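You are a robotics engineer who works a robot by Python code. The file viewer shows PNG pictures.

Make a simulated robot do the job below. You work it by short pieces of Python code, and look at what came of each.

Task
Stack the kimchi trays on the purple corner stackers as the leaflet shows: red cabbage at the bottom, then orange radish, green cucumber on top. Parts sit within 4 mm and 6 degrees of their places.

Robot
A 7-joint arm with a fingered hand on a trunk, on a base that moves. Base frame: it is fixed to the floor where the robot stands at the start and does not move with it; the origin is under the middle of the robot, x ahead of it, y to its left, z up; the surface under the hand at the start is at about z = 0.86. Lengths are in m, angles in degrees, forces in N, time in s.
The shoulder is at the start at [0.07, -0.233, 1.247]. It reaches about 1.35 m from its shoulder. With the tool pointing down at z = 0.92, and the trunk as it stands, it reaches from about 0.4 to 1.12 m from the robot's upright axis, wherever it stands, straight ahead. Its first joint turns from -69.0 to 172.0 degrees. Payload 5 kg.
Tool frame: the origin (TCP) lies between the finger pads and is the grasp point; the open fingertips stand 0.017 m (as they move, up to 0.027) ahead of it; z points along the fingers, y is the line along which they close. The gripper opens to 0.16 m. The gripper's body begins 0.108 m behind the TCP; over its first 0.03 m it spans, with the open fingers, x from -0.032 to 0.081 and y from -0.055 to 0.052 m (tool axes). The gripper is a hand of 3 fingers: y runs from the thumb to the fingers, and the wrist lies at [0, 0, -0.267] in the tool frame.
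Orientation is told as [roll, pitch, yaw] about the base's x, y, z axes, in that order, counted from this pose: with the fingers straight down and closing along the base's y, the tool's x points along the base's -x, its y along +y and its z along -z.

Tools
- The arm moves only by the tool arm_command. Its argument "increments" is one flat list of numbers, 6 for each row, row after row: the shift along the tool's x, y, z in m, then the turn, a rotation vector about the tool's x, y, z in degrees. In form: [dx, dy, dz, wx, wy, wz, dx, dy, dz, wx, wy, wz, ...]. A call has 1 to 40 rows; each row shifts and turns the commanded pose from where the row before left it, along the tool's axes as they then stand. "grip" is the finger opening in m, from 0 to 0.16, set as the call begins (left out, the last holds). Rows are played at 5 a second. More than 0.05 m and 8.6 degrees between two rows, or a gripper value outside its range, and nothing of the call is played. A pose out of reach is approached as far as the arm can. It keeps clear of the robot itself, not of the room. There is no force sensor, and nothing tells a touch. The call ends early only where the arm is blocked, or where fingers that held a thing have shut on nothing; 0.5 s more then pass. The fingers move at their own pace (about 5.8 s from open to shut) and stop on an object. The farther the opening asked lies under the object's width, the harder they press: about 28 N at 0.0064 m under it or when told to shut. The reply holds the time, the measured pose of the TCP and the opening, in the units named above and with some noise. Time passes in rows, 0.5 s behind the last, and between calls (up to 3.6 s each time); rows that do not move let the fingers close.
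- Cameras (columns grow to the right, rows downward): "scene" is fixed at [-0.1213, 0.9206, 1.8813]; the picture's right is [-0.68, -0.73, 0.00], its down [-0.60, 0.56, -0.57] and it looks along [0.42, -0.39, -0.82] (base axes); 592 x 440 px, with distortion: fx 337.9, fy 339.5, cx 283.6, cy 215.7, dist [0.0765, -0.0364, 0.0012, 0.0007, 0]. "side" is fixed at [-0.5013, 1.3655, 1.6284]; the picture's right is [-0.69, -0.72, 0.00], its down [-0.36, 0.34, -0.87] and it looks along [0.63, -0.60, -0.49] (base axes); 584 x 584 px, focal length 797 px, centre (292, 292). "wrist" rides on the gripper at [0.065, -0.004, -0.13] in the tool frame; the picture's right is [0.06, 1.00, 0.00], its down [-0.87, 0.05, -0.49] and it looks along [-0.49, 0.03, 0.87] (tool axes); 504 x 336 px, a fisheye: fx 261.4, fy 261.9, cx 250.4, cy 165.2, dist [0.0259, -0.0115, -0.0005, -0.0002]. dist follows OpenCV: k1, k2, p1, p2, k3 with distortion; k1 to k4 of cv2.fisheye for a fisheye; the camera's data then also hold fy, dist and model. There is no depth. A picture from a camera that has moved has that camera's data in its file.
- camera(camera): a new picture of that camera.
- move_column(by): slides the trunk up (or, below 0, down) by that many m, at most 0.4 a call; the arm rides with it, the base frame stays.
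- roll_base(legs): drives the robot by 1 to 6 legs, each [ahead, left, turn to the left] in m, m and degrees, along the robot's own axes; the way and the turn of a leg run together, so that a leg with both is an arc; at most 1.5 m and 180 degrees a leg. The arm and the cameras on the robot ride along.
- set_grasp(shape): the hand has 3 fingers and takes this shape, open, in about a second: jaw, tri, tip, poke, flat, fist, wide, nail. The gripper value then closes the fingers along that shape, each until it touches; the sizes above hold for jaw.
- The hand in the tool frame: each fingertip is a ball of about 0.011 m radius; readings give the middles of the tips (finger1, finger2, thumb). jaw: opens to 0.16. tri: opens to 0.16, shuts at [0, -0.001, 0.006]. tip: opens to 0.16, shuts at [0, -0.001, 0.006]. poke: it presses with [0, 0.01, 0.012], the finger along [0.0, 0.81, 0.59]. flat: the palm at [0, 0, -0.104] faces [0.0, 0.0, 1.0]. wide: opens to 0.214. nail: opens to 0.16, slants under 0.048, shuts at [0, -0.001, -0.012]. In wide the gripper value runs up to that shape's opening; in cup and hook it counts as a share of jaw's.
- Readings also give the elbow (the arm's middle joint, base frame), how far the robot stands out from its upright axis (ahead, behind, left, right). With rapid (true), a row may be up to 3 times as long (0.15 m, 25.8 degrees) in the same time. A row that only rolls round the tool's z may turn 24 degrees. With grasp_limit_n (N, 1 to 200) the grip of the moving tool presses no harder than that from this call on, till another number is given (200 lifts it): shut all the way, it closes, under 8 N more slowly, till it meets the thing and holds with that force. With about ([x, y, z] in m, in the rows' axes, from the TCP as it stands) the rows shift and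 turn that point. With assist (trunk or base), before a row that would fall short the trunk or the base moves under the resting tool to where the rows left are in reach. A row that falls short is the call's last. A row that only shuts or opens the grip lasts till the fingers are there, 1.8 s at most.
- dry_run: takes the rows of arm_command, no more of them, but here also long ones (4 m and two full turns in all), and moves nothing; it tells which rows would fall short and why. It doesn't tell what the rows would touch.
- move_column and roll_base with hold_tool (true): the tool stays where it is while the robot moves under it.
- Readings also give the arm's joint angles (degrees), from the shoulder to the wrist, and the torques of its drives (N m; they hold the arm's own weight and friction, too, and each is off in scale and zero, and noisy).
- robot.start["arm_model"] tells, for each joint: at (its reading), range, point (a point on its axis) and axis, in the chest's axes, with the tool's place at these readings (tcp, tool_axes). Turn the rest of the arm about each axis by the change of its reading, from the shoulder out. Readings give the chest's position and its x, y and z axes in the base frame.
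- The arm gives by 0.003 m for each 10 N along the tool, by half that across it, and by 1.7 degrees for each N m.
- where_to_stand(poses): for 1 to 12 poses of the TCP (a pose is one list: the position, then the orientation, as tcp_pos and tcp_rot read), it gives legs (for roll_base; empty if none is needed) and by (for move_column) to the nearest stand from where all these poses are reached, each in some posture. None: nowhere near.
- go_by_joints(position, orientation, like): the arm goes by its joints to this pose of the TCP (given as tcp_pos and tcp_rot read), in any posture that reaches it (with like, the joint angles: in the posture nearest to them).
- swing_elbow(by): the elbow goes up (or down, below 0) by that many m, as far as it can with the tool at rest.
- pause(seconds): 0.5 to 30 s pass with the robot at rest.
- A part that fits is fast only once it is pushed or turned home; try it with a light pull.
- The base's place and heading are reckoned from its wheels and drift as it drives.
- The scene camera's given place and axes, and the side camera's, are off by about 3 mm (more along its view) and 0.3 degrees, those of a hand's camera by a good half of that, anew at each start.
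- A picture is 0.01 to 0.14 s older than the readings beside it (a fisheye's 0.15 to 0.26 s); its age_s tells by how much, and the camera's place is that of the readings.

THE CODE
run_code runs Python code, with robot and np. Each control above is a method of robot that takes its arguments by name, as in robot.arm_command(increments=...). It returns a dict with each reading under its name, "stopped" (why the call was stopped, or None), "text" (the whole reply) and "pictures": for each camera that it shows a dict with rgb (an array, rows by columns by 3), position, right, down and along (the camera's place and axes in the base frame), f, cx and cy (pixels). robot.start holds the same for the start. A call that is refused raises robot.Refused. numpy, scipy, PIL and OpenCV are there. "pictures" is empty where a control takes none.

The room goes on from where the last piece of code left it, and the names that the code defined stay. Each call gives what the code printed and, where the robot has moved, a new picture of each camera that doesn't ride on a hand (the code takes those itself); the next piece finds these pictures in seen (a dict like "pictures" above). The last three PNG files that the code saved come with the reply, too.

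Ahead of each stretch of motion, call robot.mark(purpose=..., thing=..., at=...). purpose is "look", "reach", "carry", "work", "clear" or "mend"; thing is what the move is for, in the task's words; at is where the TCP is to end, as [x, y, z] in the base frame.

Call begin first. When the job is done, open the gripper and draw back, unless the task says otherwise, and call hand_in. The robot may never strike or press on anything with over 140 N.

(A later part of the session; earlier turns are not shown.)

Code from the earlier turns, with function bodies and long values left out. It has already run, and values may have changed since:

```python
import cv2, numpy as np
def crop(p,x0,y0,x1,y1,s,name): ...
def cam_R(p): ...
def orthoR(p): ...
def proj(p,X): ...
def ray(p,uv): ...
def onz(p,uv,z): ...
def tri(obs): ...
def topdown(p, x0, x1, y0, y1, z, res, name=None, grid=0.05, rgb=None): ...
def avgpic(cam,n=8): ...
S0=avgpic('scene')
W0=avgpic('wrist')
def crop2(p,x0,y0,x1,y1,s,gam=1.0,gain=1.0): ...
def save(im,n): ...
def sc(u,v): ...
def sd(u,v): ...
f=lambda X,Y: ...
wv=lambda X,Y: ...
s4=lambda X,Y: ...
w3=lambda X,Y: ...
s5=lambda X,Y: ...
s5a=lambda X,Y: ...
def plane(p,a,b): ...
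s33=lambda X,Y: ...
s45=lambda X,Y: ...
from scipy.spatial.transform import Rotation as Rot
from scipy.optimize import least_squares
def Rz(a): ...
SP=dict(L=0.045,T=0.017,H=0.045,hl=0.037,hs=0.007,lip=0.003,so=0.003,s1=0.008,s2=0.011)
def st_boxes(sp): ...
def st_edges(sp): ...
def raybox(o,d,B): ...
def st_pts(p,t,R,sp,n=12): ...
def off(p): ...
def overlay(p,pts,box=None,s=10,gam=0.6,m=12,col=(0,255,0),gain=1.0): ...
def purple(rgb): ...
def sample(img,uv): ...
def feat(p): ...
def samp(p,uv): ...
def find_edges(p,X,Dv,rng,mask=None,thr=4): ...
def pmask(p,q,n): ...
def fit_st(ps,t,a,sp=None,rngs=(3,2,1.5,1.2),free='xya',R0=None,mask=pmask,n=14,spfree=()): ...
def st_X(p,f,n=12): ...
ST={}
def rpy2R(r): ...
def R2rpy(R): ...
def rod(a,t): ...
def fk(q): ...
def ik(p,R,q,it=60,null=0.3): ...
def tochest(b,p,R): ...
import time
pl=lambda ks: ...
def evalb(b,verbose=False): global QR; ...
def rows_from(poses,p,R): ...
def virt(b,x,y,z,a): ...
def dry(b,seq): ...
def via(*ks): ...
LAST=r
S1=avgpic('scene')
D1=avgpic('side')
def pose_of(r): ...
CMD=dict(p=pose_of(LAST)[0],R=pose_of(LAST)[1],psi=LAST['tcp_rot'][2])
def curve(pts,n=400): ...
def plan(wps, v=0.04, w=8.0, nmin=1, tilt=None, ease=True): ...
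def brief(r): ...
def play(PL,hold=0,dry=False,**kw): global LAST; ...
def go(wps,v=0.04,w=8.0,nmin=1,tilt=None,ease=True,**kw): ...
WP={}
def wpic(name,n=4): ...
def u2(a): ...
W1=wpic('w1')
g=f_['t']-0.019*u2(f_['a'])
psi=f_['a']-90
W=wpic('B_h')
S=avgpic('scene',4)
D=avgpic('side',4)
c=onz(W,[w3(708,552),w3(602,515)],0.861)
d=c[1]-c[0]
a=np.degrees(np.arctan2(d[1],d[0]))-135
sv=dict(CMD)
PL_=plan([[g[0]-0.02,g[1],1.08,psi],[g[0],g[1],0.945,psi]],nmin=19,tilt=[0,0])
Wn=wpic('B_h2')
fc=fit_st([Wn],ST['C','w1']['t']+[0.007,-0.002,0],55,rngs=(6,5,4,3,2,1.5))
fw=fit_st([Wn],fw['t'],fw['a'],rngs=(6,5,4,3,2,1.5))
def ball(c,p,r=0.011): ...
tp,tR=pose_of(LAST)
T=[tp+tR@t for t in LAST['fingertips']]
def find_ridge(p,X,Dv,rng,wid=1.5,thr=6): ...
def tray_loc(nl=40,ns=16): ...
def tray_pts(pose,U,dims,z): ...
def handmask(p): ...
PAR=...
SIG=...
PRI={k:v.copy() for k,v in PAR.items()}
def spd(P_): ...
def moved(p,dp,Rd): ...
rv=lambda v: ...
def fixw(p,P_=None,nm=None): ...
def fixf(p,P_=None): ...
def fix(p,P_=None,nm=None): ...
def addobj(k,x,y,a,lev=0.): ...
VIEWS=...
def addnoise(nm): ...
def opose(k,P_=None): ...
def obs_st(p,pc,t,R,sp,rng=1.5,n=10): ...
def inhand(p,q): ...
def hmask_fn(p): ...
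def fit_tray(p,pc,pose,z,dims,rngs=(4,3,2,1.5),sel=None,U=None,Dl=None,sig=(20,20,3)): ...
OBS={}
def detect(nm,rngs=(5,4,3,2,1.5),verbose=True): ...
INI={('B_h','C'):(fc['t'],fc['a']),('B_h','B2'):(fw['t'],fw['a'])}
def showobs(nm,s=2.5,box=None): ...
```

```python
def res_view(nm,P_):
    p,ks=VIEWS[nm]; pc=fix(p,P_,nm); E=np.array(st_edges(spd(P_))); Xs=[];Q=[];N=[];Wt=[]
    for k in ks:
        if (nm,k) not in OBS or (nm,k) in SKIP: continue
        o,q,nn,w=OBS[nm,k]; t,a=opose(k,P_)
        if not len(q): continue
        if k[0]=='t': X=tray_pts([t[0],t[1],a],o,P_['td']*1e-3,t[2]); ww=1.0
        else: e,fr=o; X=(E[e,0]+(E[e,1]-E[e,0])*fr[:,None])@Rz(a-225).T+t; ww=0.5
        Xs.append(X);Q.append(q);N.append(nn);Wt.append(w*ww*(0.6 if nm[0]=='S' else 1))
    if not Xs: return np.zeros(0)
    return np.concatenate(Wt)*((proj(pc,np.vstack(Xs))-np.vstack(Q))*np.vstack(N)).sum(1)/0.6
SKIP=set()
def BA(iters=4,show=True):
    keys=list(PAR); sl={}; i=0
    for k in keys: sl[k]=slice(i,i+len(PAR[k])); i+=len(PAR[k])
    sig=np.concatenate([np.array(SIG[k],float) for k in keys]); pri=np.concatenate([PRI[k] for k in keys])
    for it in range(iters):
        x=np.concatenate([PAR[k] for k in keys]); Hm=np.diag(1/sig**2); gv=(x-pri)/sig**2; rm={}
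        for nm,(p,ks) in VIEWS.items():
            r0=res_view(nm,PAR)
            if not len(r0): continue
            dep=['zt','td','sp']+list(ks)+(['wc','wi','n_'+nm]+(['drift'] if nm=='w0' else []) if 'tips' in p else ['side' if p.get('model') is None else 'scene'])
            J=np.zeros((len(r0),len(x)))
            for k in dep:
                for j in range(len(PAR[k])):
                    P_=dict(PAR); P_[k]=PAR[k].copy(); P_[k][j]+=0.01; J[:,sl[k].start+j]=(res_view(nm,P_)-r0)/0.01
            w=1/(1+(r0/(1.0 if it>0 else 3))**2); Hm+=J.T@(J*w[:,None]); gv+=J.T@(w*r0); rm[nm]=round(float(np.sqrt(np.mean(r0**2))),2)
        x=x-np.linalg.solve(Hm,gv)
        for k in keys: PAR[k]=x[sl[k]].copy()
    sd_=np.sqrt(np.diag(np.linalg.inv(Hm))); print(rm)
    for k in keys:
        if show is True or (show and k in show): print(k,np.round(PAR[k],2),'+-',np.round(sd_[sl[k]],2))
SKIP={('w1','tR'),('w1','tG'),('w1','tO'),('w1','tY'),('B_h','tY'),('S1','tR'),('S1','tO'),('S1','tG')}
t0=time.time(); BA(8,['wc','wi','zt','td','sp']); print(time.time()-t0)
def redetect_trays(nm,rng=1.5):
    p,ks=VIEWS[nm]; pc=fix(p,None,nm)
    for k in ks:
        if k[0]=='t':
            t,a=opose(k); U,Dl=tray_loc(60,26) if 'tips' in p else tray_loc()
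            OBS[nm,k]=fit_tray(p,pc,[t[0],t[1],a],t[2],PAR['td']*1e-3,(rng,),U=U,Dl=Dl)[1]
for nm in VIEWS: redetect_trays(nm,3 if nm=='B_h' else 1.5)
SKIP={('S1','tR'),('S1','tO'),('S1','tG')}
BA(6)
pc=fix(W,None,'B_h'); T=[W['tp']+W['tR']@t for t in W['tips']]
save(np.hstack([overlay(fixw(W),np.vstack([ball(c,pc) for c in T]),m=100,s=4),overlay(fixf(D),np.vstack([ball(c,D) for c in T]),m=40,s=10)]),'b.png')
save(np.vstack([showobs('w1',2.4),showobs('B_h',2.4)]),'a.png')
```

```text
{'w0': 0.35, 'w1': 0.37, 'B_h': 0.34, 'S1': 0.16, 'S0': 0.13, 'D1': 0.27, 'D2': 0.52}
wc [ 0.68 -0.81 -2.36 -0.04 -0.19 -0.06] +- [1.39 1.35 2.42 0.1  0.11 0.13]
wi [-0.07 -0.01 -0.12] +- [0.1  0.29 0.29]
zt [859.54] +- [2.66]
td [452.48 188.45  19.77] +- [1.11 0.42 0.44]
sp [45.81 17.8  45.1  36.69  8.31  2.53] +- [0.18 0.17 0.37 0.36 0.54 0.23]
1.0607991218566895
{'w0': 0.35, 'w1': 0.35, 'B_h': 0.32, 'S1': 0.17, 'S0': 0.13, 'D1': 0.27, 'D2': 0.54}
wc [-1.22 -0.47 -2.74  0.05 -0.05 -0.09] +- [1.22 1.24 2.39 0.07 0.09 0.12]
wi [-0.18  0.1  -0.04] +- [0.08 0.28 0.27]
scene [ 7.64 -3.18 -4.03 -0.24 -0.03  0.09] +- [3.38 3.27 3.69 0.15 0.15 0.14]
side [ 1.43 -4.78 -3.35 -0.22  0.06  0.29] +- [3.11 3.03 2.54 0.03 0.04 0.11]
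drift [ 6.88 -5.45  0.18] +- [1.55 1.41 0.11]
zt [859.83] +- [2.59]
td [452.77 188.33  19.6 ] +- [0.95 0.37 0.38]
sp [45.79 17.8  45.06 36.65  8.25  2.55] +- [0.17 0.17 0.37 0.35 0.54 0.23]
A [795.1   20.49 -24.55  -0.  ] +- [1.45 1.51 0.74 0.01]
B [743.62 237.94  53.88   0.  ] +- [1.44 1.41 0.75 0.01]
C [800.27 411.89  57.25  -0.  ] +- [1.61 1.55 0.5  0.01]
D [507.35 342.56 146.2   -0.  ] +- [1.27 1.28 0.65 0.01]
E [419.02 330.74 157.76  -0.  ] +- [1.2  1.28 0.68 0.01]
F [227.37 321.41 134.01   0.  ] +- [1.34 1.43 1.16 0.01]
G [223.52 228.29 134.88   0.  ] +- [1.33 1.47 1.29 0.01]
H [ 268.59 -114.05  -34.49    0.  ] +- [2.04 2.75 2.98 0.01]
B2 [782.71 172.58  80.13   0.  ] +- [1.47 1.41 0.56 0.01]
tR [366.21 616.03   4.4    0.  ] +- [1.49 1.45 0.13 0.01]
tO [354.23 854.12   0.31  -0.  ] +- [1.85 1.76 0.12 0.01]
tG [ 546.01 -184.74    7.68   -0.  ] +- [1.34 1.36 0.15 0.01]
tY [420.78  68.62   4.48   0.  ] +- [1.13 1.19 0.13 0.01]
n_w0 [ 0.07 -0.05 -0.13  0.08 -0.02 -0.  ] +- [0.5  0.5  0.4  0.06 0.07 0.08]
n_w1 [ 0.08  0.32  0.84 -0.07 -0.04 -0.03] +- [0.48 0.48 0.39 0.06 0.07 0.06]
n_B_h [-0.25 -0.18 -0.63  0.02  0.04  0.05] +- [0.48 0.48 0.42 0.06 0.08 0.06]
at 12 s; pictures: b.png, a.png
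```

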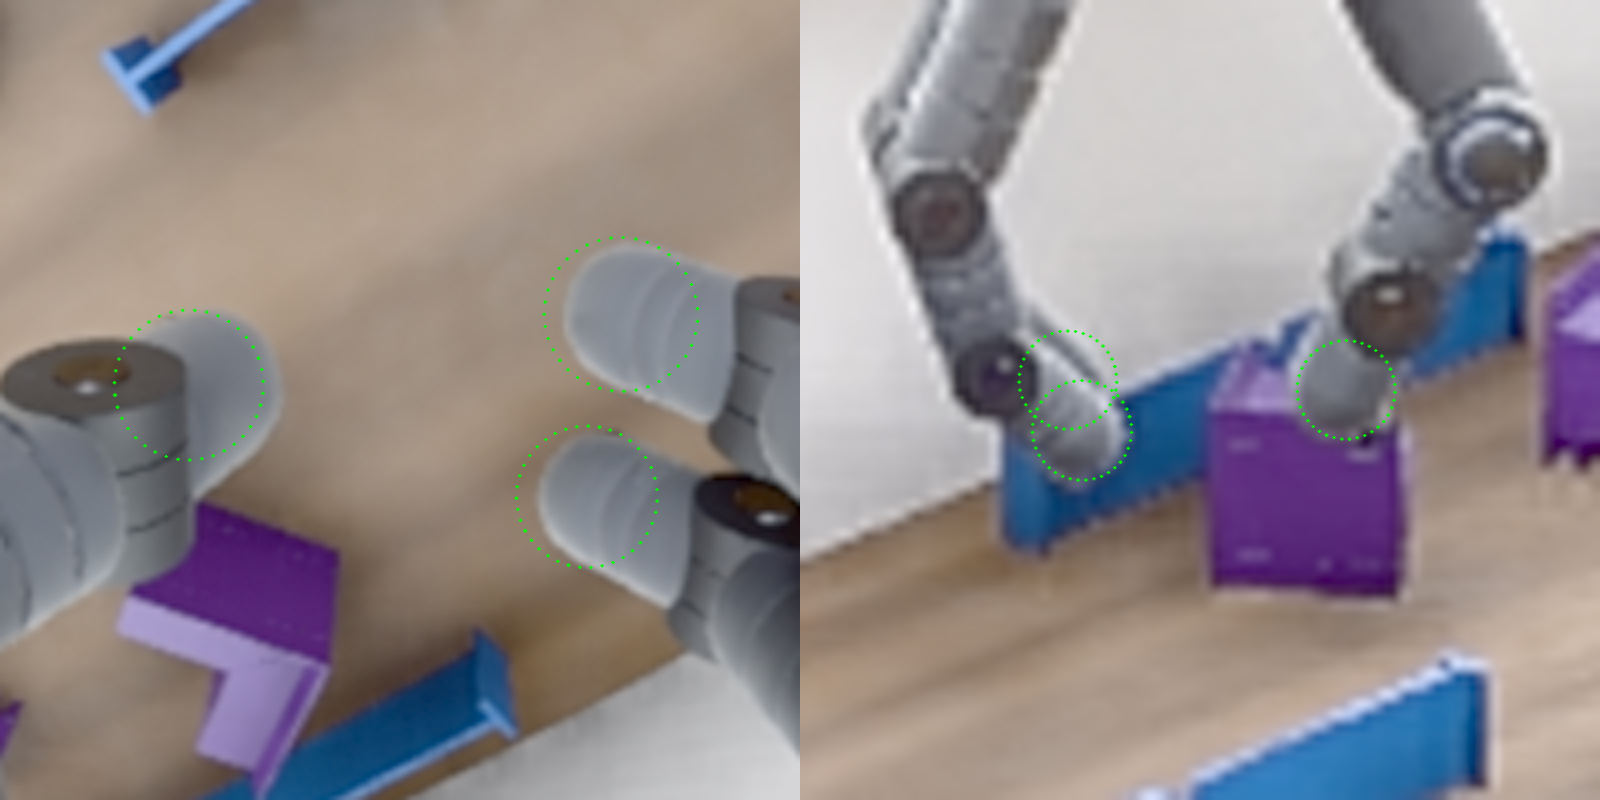

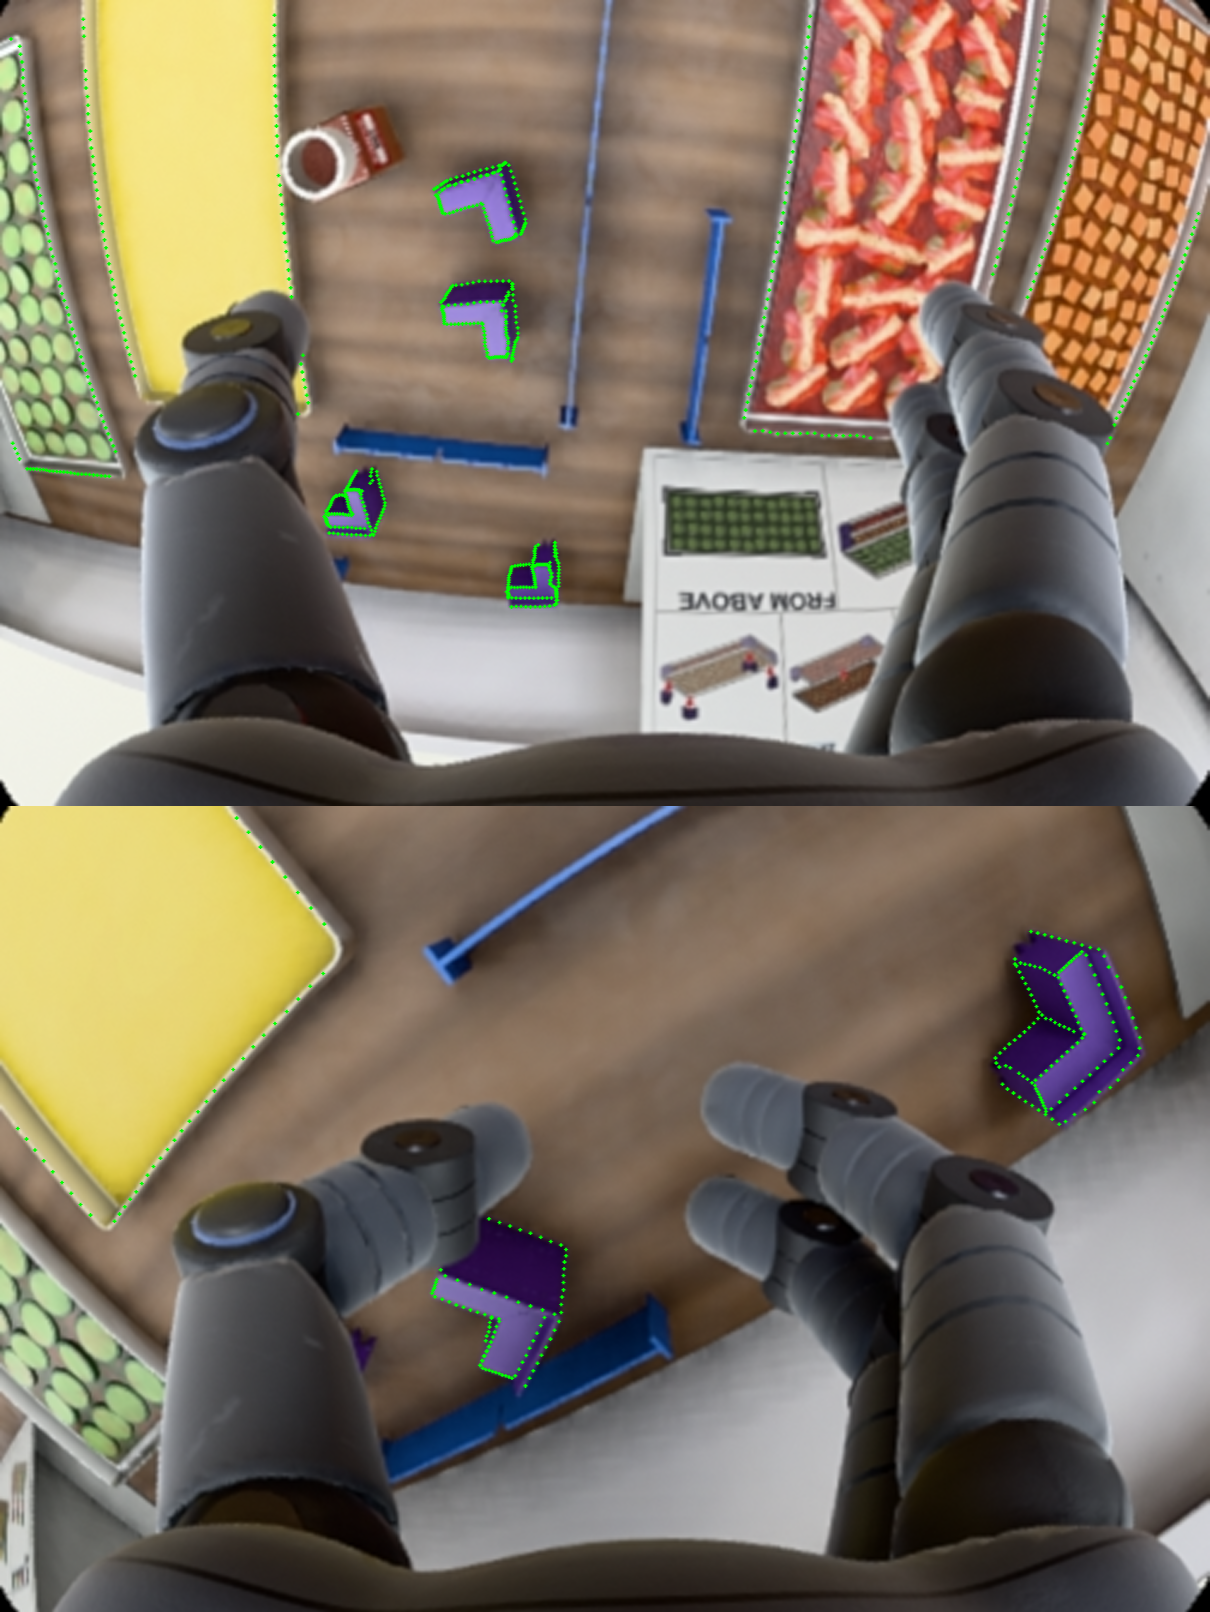

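```python
def gp(k): 
    t,a=opose(k); return t-0.0195*u2(a),a-90
def cerr(): return np.array(LAST['tcp_pos'])-CMD['p']
g,psi=gp('B2'); e=cerr()*0.7
robot.mark(purpose='reach',thing='purple corner stacker',at=[g[0],g[1],0.890])
go([[g[0]-e[0],g[1]-e[1],0.938,psi]],v=0.025,grip=0.04)
def addview(nm,ks,rngs=(5,4,3,2,1.5)):
    p=wpic(nm); VIEWS[nm]=(p,ks); addnoise(nm)
    VIEWS[nm]=(p,[k for k in ks if k[0]!='t']); detect(nm,rngs); VIEWS[nm]=(p,ks); redetect_trays(nm,2.5); return p
W=addview('B_h3',['B2','C','tG'])
BA(4,['wc','zt','B2','n_B_h3','sp'])
save(showobs('B_h3',3),'a.png'); save(crop2(W,190,60,310,170,10,0.6),'b.png')
```

```text
t 13.9 stop None pos [0.7806, 0.1562, 0.9409] rot [0.3, 0.2, -9.5] gap 0.0412 
  err mm [0.4 4.5 2.9] q [89.9, 24.5, -123.5, 42.5, -65.6, 23.9, 37.9] 
  tq [79.07, -3.77, 9.24, -3.27, 0.62, -0.51, -0.4] tips [[0.0149, 0.0299, 0.0054], [-0.0154, 0.0294, 0.0057], [0.0, -0.0317, 0.0053]] chest [-0.2561, 0.4822, 1.4663]
B_h3 B2 [0.7831 0.1741 0.8598] 80.3 0.45
B_h3 C [0.8    0.4141 0.8598] 57.5 0.39
{'w0': 0.36, 'w1': 0.35, 'B_h': 0.3, 'S1': 0.17, 'S0': 0.13, 'D1': 0.27, 'D2': 0.55, 'B_h3': 0.36}
wc [-0.43 -0.61 -2.86  0.06 -0.04 -0.12] +- [1.09 1.11 2.39 0.07 0.09 0.1 ]
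zt [860.75] +- [2.49]
sp [45.77 17.91 45.06 36.47  8.39  2.78] +- [0.14 0.13 0.36 0.34 0.47 0.19]
B2 [781.84 173.73  80.24   0.  ] +- [1.17 1.17 0.35 0.01]
n_B_h3 [-0.17 -0.28 -0.33 -0.01  0.02 -0.1 ] +- [0.42 0.43 0.34 0.06 0.07 0.06]
at 14 s; pictures: scene, side, a.png, b.png
```

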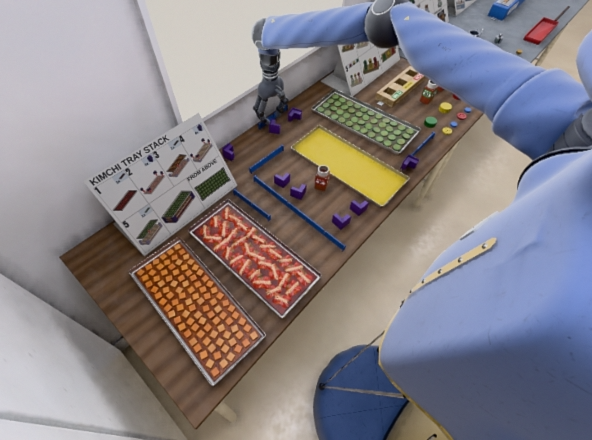

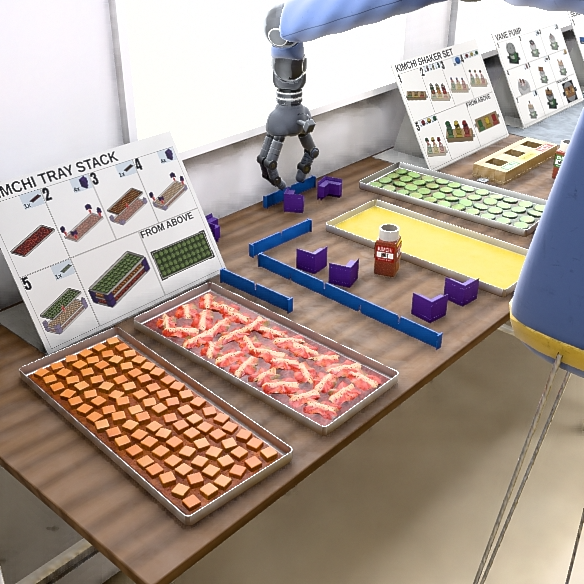

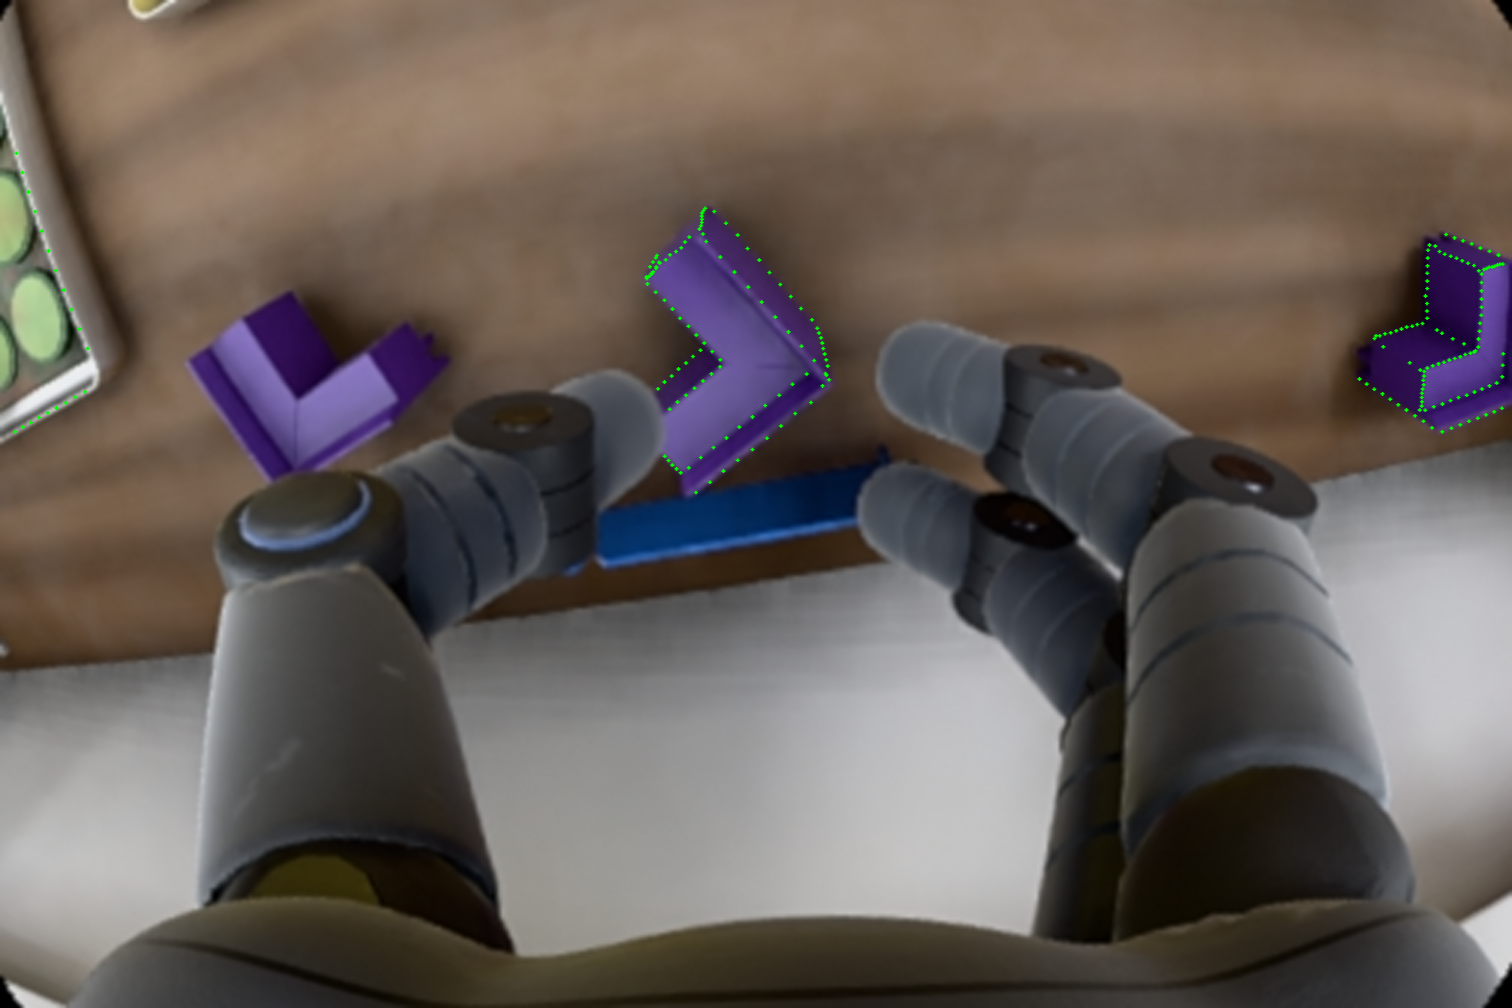

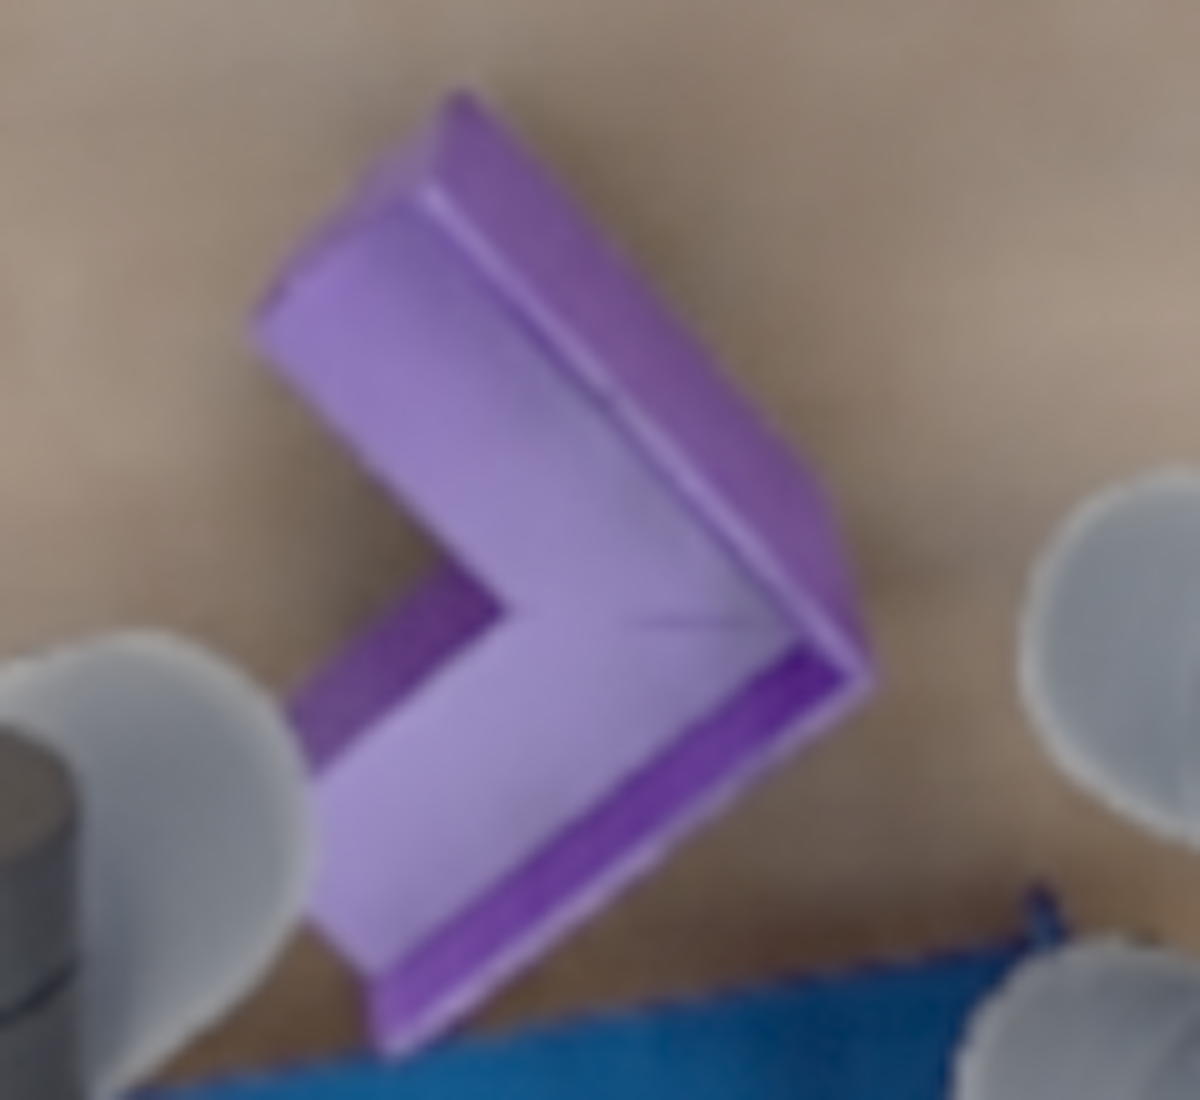

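```python
def rebase():
    p,R=pose_of(LAST); y=LAST['tcp_rot'][2]; y+=360*round((CMD['psi']-y)/360); CMD.update(p=p,R=R,psi=y)
def gp(k): 
    t,a=opose(k); return t-0.021*u2(a),a-90
rebase(); g,psi=gp('B2'); print(g,psi)
go([[g[0],g[1],0.925,psi],[g[0],g[1],g[2]+0.029,psi]],v=0.018,tilt=[0,0])
W=addview('B_g0',['B2','A'])
play([],hold=1,grip=0.0,grasp_limit_n=15)
Wg=wpic('B_g')
save(np.vstack([showobs('B_g0',2.4),crop2(Wg,0,0,504,336,2.4)]),'a.png')
t,a=opose('B2'); f_=fit_st([fixw(Wg)],t,a,spd(PAR),(6,5,4,3,2,1.5),mask=hmask_fn(Wg)); print(f_['t'],f_['a'],f_['rms'])
save(overlay(fixw(Wg),st_X(Wg,f_),m=70,s=8),'b.png')
```

```text
[0.7783 0.153  0.8607] -9.761863800311005
t 16.3 stop None pos [0.7787, 0.1517, 0.8909] rot [-0.1, -0.1, -10.2] gap 0.0412 
  err mm [ 0.4 -1.3  1.2] q [86.0, 23.5, -123.2, 39.1, -63.2, 23.2, 37.6] 
  tq [78.45, -3.26, 8.67, -2.93, 0.57, -0.43, -0.36] tips [[0.0149, 0.0299, 0.0054], [-0.0154, 0.0294, 0.0057], [0.0, -0.0317, 0.0053]] chest [-0.2564, 0.482, 1.4663]
B_g0 B2 [0.782  0.1725 0.8607] 80.5 0.56
B_g0 A [0.7954 0.0181 0.8607] -25.1 0.33
t 18.1 stop None pos [0.7787, 0.1517, 0.8905] rot [0.0, -0.1, -10.2] gap 0.0168 
  err mm [ 0.4 -1.3  0.8] q [86.0, 23.4, -123.2, 39.0, -63.2, 23.2, 37.6] 
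  tq [79.25, -2.77, 8.88, -2.87, 0.51, -0.52, -0.3] tips [[0.015, 0.0183, 0.0063], [-0.0147, 0.0178, 0.0061], [0.0003, -0.017, 0.0041]] chest [-0.2563, 0.482, 1.4663]
[0.7832 0.1731 0.8607] 80.41571534385957 0.47296407117062716
at 18 s; pictures: scene, side, a.png, b.png
```

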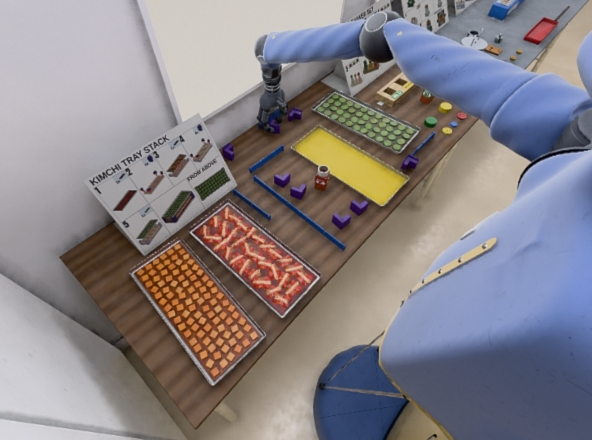

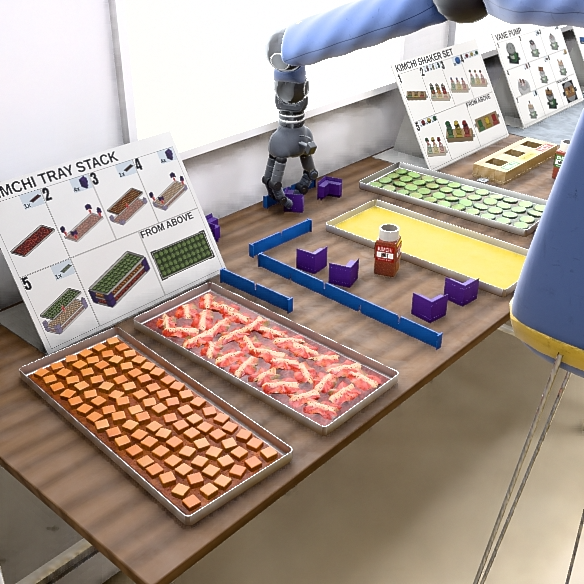

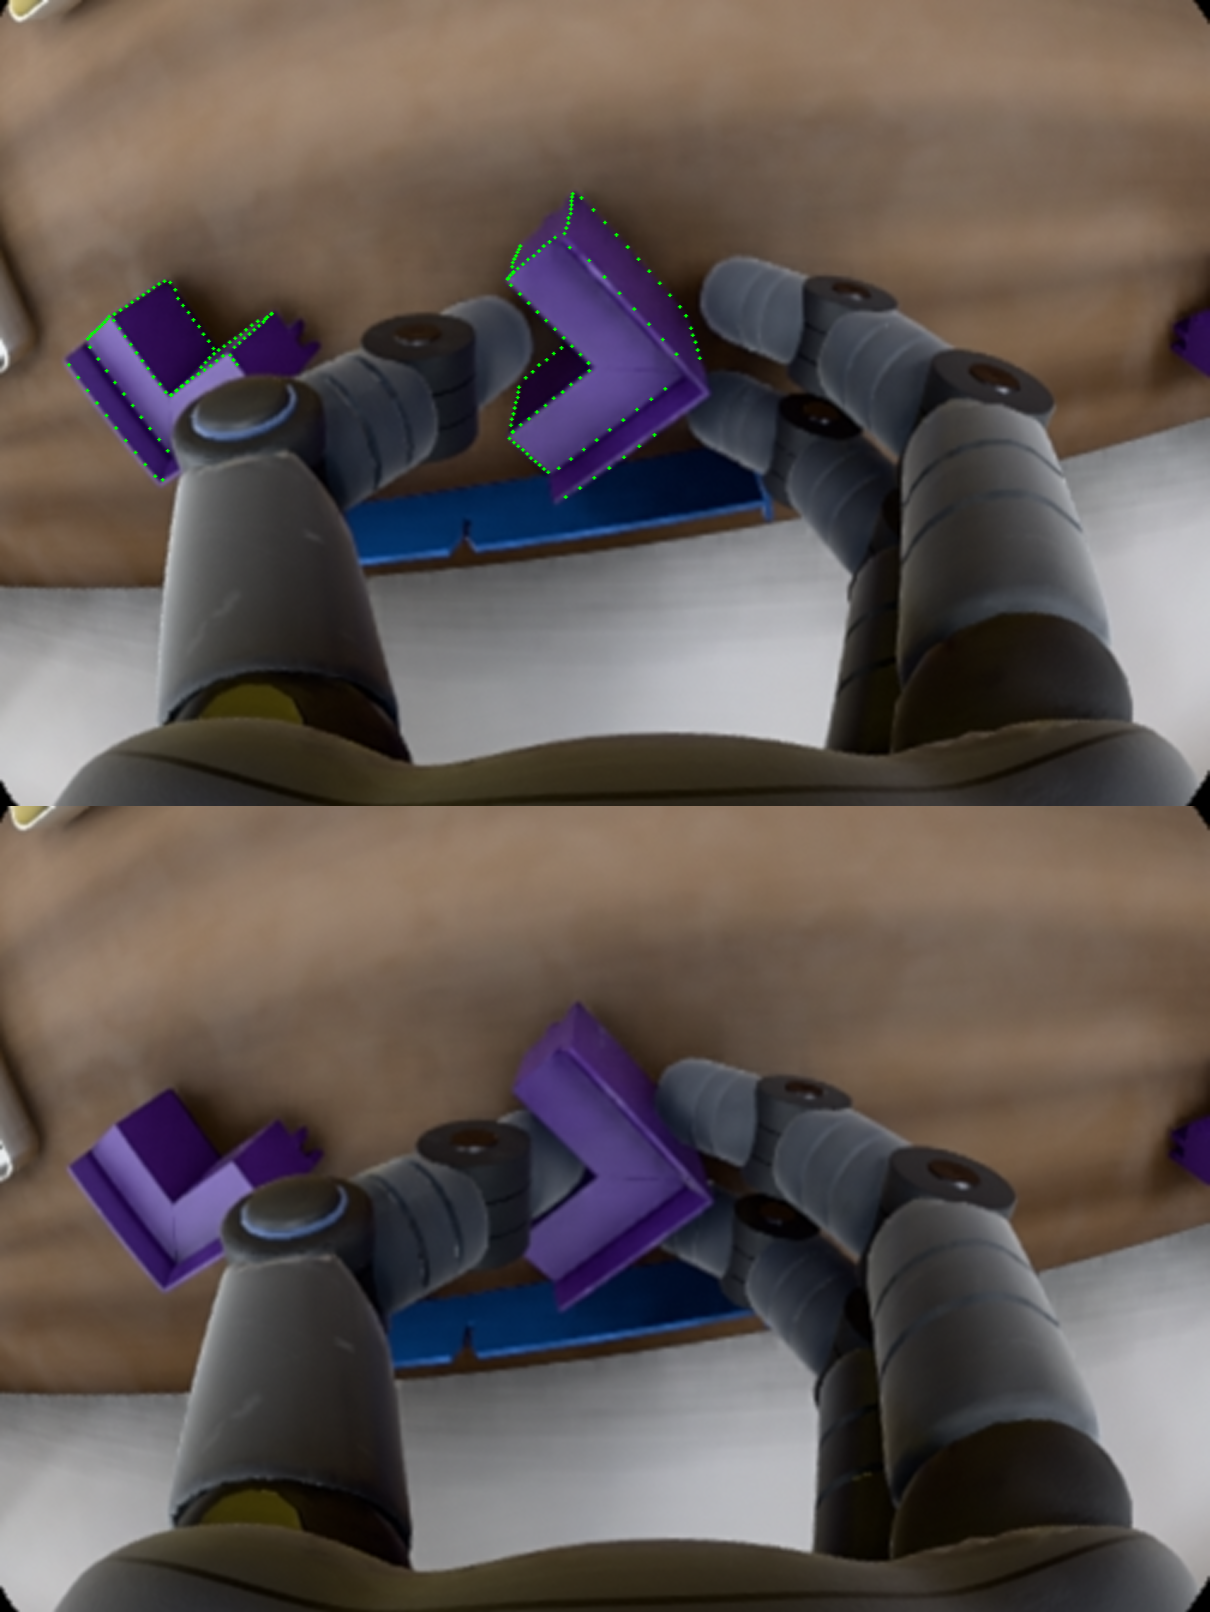

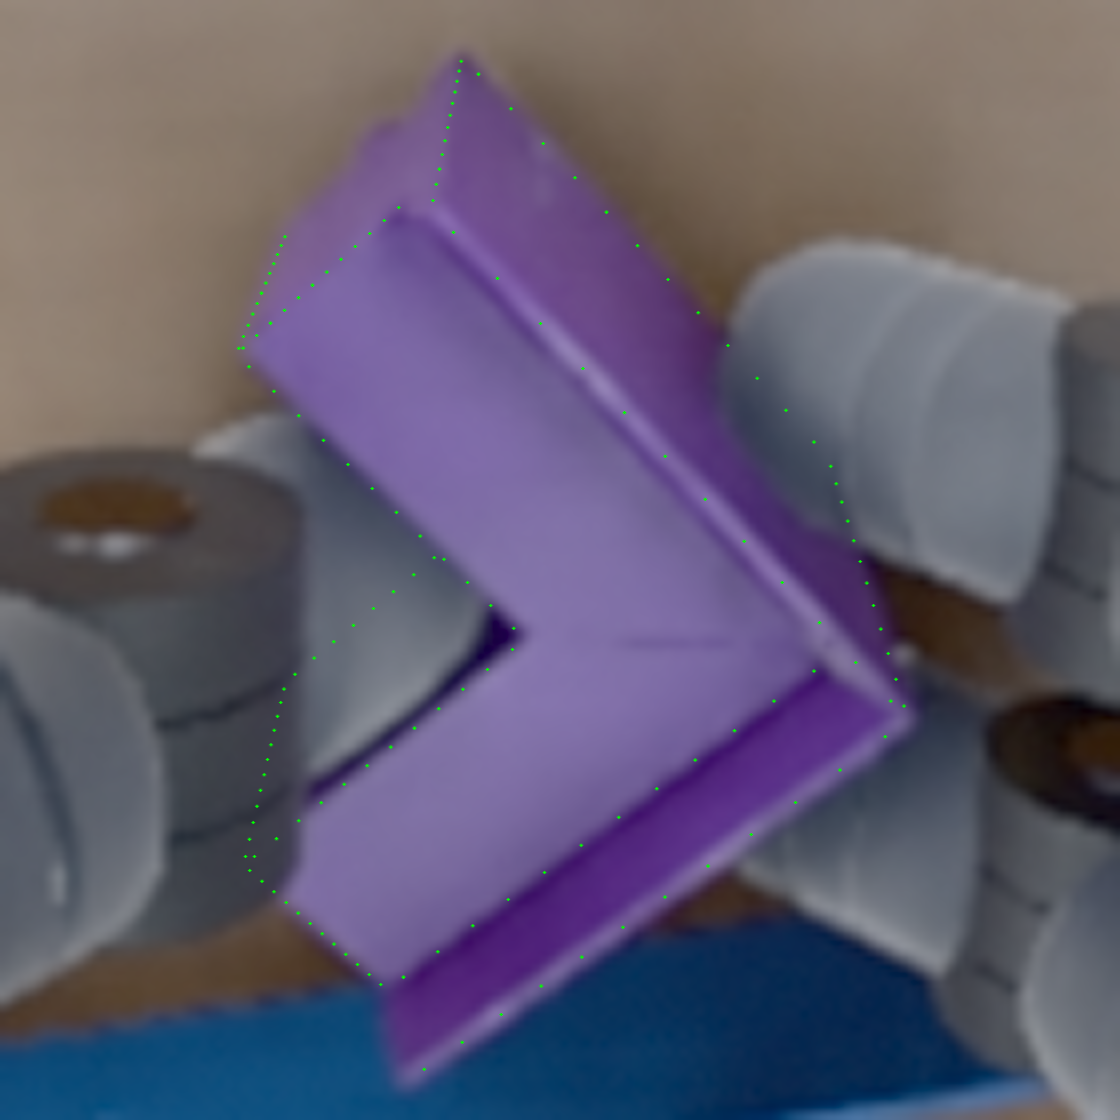

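```python
VIEWS['B_h3']=(VIEWS['B_h3'][0],['B2','C','A']); detect('B_h3',verbose=False); VIEWS['B_h3'][1].append('tG')
BA(4,['wc','wi','zt','sp','td','tR'])
def planeview(p,o,ex,ez,x0,x1,z0,z1,res=0.00005,gam=0.6,grid=0.002):
    xs=np.arange(x0,x1,res); zs=np.arange(z1,z0,-res); ZZ,XX=np.meshgrid(zs,xs,indexing='ij')
    uv=(proj(p,o+XX.reshape(-1,1)*ex+ZZ.reshape(-1,1)*ez)-off(p)).reshape(len(zs),len(xs),2).astype(np.float32)
    im=cv2.remap(np.asarray(p['rgb'],np.float32),uv[...,0],uv[...,1],cv2.INTER_CUBIC); im=np.ascontiguousarray((255*np.clip(im/255,0,1)**gam).astype(np.uint8)); ov=im.copy()
    if grid:
        for x in np.arange(np.ceil(x0/grid)*grid,x1,grid): c=int(round((x-x0)/res)); cv2.line(ov,(c,0),(c,9999),(0,255,0) if abs(x)<1e-6 else (255,255,255),1); cv2.putText(ov,'%d'%round(x*1e3),(c+2,14),0,0.45,(0,0,0),2)
        for z in np.arange(np.ceil(z0/grid)*grid,z1,grid): c=int(round((z1-z)/res)); cv2.line(ov,(0,c),(9999,c),(0,255,0) if abs(z)<1e-6 else (255,255,255),1); cv2.putText(ov,'%d'%round(z*1e3),(2,c-2),0,0.45,(0,0,0),2)
    return cv2.addWeighted(im,0.6,ov,0.4,0)
def endface(nm,k,leg):
    p=fix(VIEWS[nm][0],None,nm); t,a=opose(k); f_=fit_st([p],t,a,spd(PAR),(1.5,1.2),mask=hmask_fn(VIEWS[nm][0])); R=f_['R']; L=spd(PAR)['L']
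    return planeview(p,f_['t']+R[:,leg]*L,R[:,1-leg],R[:,2],-0.004,0.022,-0.004,0.016)
save(np.vstack([np.hstack([endface('B_h','C',1),endface('B_h','C',0),endface('B_h3','A',0)]),np.hstack([endface('B_g0','A',0),endface('D1','A',0),endface('w1','C',0)])]),'a.png')
```

```text
{'w0': 0.35, 'w1': 0.35, 'B_h': 0.3, 'S1': 0.17, 'S0': 0.13, 'D1': 0.28, 'D2': 0.56, 'B_h3': 0.33, 'B_g0': 0.32}
wc [-0.7  -0.63 -2.95  0.04 -0.04 -0.08] +- [1.05 1.08 2.38 0.07 0.09 0.1 ]
wi [-0.21  0.06 -0.08] +- [0.08 0.28 0.27]
zt [861.43] +- [2.48]
td [452.1  187.97  19.41] +- [0.77 0.28 0.35]
sp [45.8  17.92 44.96 36.48  8.59  2.81] +- [0.12 0.11 0.34 0.33 0.42 0.15]
tR [365.82 615.32   4.46   0.  ] +- [1.29 1.22 0.1  0.01]
at 18 s; pictures: a.png
```

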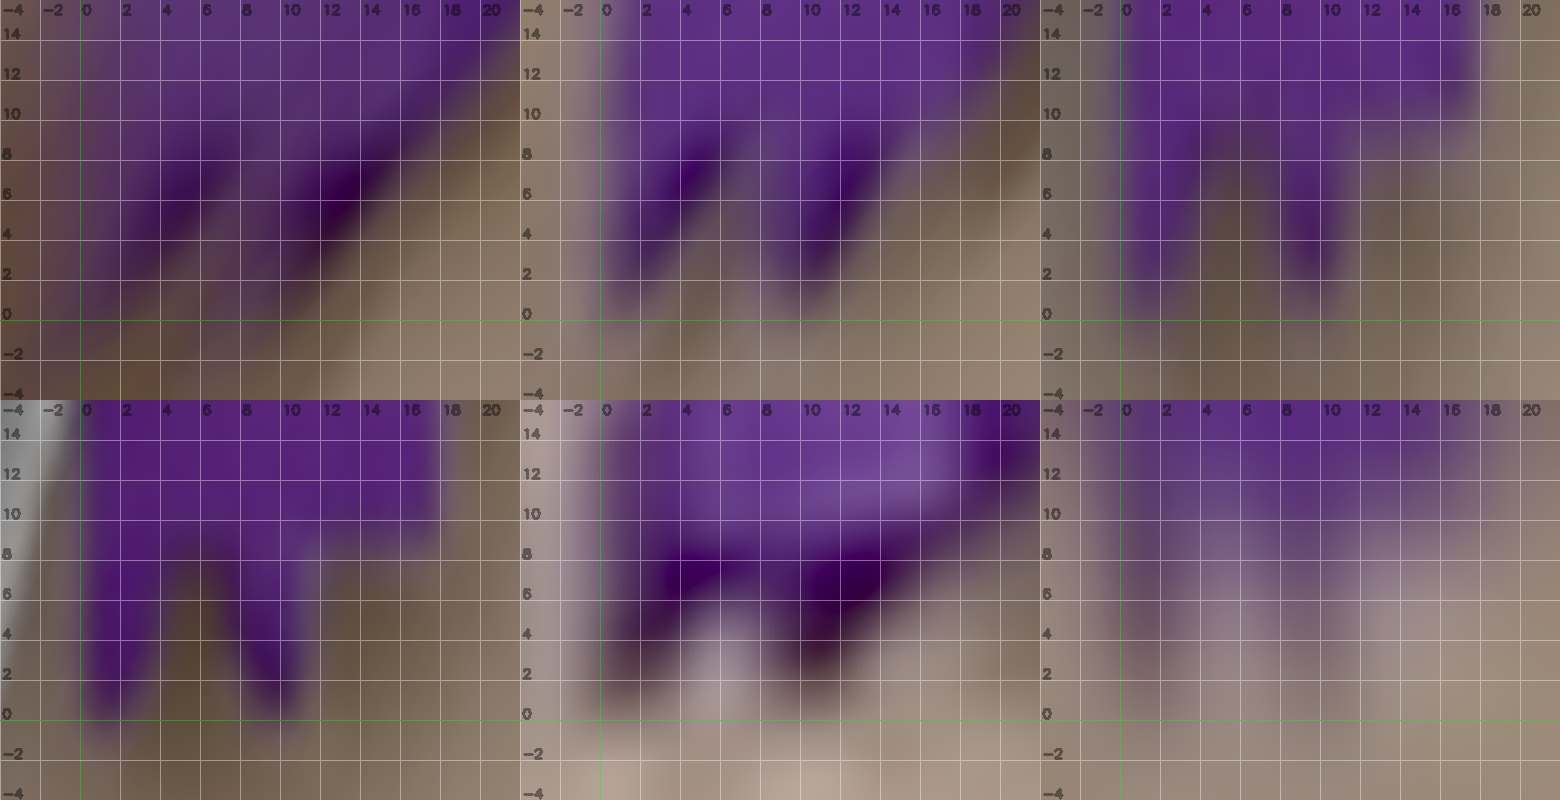

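```python
Dc,Sc,W1c=fixf(D1),fixf(S1),fixw(W1,None,'w1')
BR=tri([(Dc,s4(146,478)),(Sc,sc(691,335)),(W1c,np.array([260+82/10-.5,180+66/10-.5]))]); print(BR)
TR=tri([(Dc,s5a(848,33)),(Sc,sc(557,80))]); print(TR)
M1=tri([(Dc,s5a(988,415)),(W1c,np.array([260+133/10-.5,180+748/10-.5]))]); print(M1)
M2=tri([(Dc,s5a(580,573)),(W1c,np.array([260+1125/10-.5,180+738/10-.5]))]); print(M2)
BL=onz(Sc,sc(365,580),BR[0][2])[0]; print(BL,onz(Dc,sd(127,255),BR[0][2]))
Pp=np.array([BR[0],TR[0],M1[0],M2[0],BL]); Lc=Pp.mean(0); Ln=np.linalg.svd(Pp-Lc)[2][2]; Ln*=-np.sign(Ln[0]); print(Lc,Ln,(Pp-Lc)@Ln)
# finger joints in the tool frame, from the joint caps seen in the hand picture
def jt(p,uv,x):
    pc=fixw(p); o=p['tR'].T@(pc['position']-p['tp']); d=p['tR'].T@ray(pc,uv)[0]; return o+d*(x-o[0])/d[0]
w24=lambda X,Y:np.array([X/2.4-.5,(Y%806)/2.4-.5])
for p,L_ in((WP['B_g0'],[(850,292),(990,378),(417,335),(243,415)]),(Wg,[(802,1089),(950,1173),(474,1139),(295,1212)])):
    print([jt(p,w24(*uv),x) for uv,x in zip(L_,(0.026,0.027,0.013,0.016))])
def hand_spheres(gap):
    s=(gap-0.017)/0.024; S_=[]
    for x in(-0.015,0.015):
        S_+=[(x,0.018+0.012*s,0.006,0.011),(x*1.3,0.041+0.010*s,-0.010,0.013),(x*1.3,0.058+0.007*s,-0.05,0.015),(x,0.05,-0.08,0.015)]
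    S_+=[(0,-0.018-0.013*s,0.005,0.013),(0,-0.032-0.012*s,-0.02,0.018),(0,-0.056-0.008*s,-0.055,0.02),(0,-.022,-.125,.036),(0,.022,-.125,.036),(0.068,-0.004,-0.135,0.02),(0,0,-0.2,0.035),(0,0,-0.267,0.05),(0,0,-0.33,0.05)]
    return np.array(S_)
def leaf_clear(p,R,gap):
    S_=hand_spheres(gap); X=p+S_[:,:3]@R.T; ey=(BL-BR[0]); ly=np.linalg.norm(ey); ey/=ly; ez=np.cross(ey,Ln); ez*=np.sign(ez[2]); lz=(TR[0]-BR[0])@ez
    d=X-BR[0]; a=np.clip(d@ey,0,ly); b=np.clip(d@ez,0,lz); dist=np.linalg.norm(d-np.outer(a,ey)-np.outer(b,ez),axis=1)-S_[:,3]
    wall=(0.869-0.0715*X[:,1])-X[:,0]-S_[:,3]
    return round(dist.min(),4),int(dist.argmin()),round(wall.min(),4)
CORN=dict(FL=(1,1,45),NL=(-1,1,135),NR=(-1,-1,225),FR=(1,-1,315)); SLOT=0.0055; SDEP=0.0088
def seat(tk,c,pose=None):
    t,a=opose(tk) if pose is None else pose; d=PAR['td']*1e-3; sx,sy,an=CORN[c]
    return t+Rz(a)@[sx*(d[0]/2+SLOT),sy*(d[1]/2+SLOT),d[2]-SDEP],a+an
def inhand_fit(p,t_tool,R_tool,free='xyzrpa',rngs=(4,3,2,1.5,1.5)):
    f_=fit_st([fixw(p)],p['tp']+p['tR']@t_tool,0,spd(PAR),rngs,free=free,R0=p['tR']@R_tool,mask=lambda pc,q,n:pmask(pc,q,n)&~((q[:,0]<224)&(q[:,1]>125))&~((q[:,0]>271)&(q[:,1]<143)&(q[:,0]-q[:,1]>143)),n=20)
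    return p['tR'].T@(f_['t']-p['tp']),p['tR'].T@f_['R'],f_
t,a=opose('B2'); IH=inhand_fit(Wg,Wg['tR'].T@(t-Wg['tp']),Wg['tR'].T@Rz(a-225),'xya'); print(IH[0],IH[2]['rms'])
I6=inhand_fit(Wg,IH[0],IH[1]); print(I6[0],Rot.from_matrix(I6[1]@IH[1].T).as_rotvec(degrees=True),I6[2]['rms'])
def tool_for(t,a,IH):
    R=Rz(a-225)@IH[1].T; return t-R@IH[0],R
for c in('FL','FR'):
    p,R=tool_for(*seat('tR',c),IH); print(c,p,R2rpy(R),leaf_clear(p,R,0.017),leaf_clear(p,R,0.032))
```

```text
(array([0.636 , 0.4666, 0.8661]), [array([0.2, 0.6]), array([-0. , -0.5]), array([ 0.5, -0.1])])
(array([0.7853, 0.4781, 1.124 ]), [array([0.3, 0.1]), array([-0.2, -0. ])])
(array([0.7034, 0.4814, 0.9867]), [array([-0.1, -0.2]), array([-0. , -0.2])])
(array([0.6875, 0.6817, 0.9874]), [array([-0.1, -0.2]), array([-0. , -0.2])])
[0.6037 0.8843 0.8661] [[0.6048 0.8848 0.8661]]
[0.6832 0.5984 0.9661] [-0.863  -0.0672  0.5007] [-0.0004 -0.001   0.0007  0.0013 -0.0007]
[array([ 0.026 ,  0.0479, -0.0159]), array([ 0.027 ,  0.0594, -0.0544]), array([ 0.013 , -0.0401, -0.0226]), array([ 0.016 , -0.0585, -0.0606])]
[array([ 0.026 ,  0.0378, -0.0132]), array([ 0.027 ,  0.0527, -0.0515]), array([ 0.013 , -0.0289, -0.0205]), array([ 0.016 , -0.0507, -0.0571])]
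[-0.0003  0.0221  0.0291] 0.40886812614318513
[0.0001 0.0215 0.0289] [1.0656 0.5337 0.3625] 0.2958354042847053
FL [0.5742 0.716  0.9011] [  0.      -0.1    -41.0006] (np.float64(0.0092), 1, np.float64(0.1737)) (np.float64(0.0053), 1, np.float64(0.1706))
FR [0.5879 0.5489 0.9011] [  -0.       -0.1    -131.0006] (np.float64(0.0085), 5, np.float64(0.1719)) (np.float64(0.0047), 5, np.float64(0.1688))
at 18 s; pictures: none, as the robot has not moved
```

```python
def unwrap(y,ref): return y+360*round((ref-y)/360)
def pathclear(PL,gap):
    c=np.array([leaf_clear(p,R,gap) for p,R,_ in PL]); print('rows',len(PL),'leaflet',c[:,0].min(),'wall',c[:,2].min()); return min(c[:,0].min(),c[:,2].min())
rebase(); p,R=tool_for(*seat('tR','FL'),IH); psi=R2rpy(R)[2]; c=CMD['p']; p0=CMD['psi']
PL=plan([[c[0],c[1],0.99,p0],[0.58,0.30,1.02,-25],[0.55,0.60,1.0,psi],[p[0]-0.002,p[1],0.98,psi],[p[0],p[1],p[2]+0.022,psi]],tilt=[0,0])
assert pathclear(PL,0.017)>0.008
robot.mark(purpose='carry',thing='purple corner stacker',at=p.tolist())
play(PL)
W=wpic('FL_h'); save(crop2(W,0,0,504,336,3),'a.png')
I6b=inhand_fit(W,IH[0],IH[1]); print(I6b[0],Rot.from_matrix(I6b[1]@IH[1].T).as_rotvec(degrees=True),I6b[2]['rms'])
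def tray_X(k,n=200,pose=None):
    t,a=opose(k) if pose is None else pose; return tray_pts([t[0],t[1],a],tray_loc(n,int(n*.4))[0],PAR['td']*1e-3,t[2])
save(overlay(fixw(W),np.vstack([st_X(W,I6b[2]),tray_X('tR',100),tray_X('tO',100)]),box=(100,0,400,240),s=5,gam=0.8),'b.png')
D=avgpic('side',4); save(crop2(D,90,220,200,350,9),'c.png')
```

```text
rows 22 leaflet 0.0201 wall 0.03
t 23.5 stop None pos [0.5716, 0.7142, 0.9192] rot [0.0, -0.3, -40.7] gap 0.0128 
  err mm [-2.6 -1.8 -3.9] q [88.9, -1.9, -114.3, 64.5, -67.5, 8.6, 114.1] 
  tq [73.87, -4.51, 13.06, 0.22, 0.55, -0.45, -0.37] tips [[0.0151, 0.0172, 0.0061], [-0.0147, 0.0173, 0.0065], [-0.0004, -0.0161, 0.005]] chest [-0.2563, 0.4865, 1.465]
[-0.0005  0.0225  0.0308] [2.1502 0.2588 0.2953] 0.3374229868138277
at 24 s; pictures: scene, side, a.png, b.png, c.png
```

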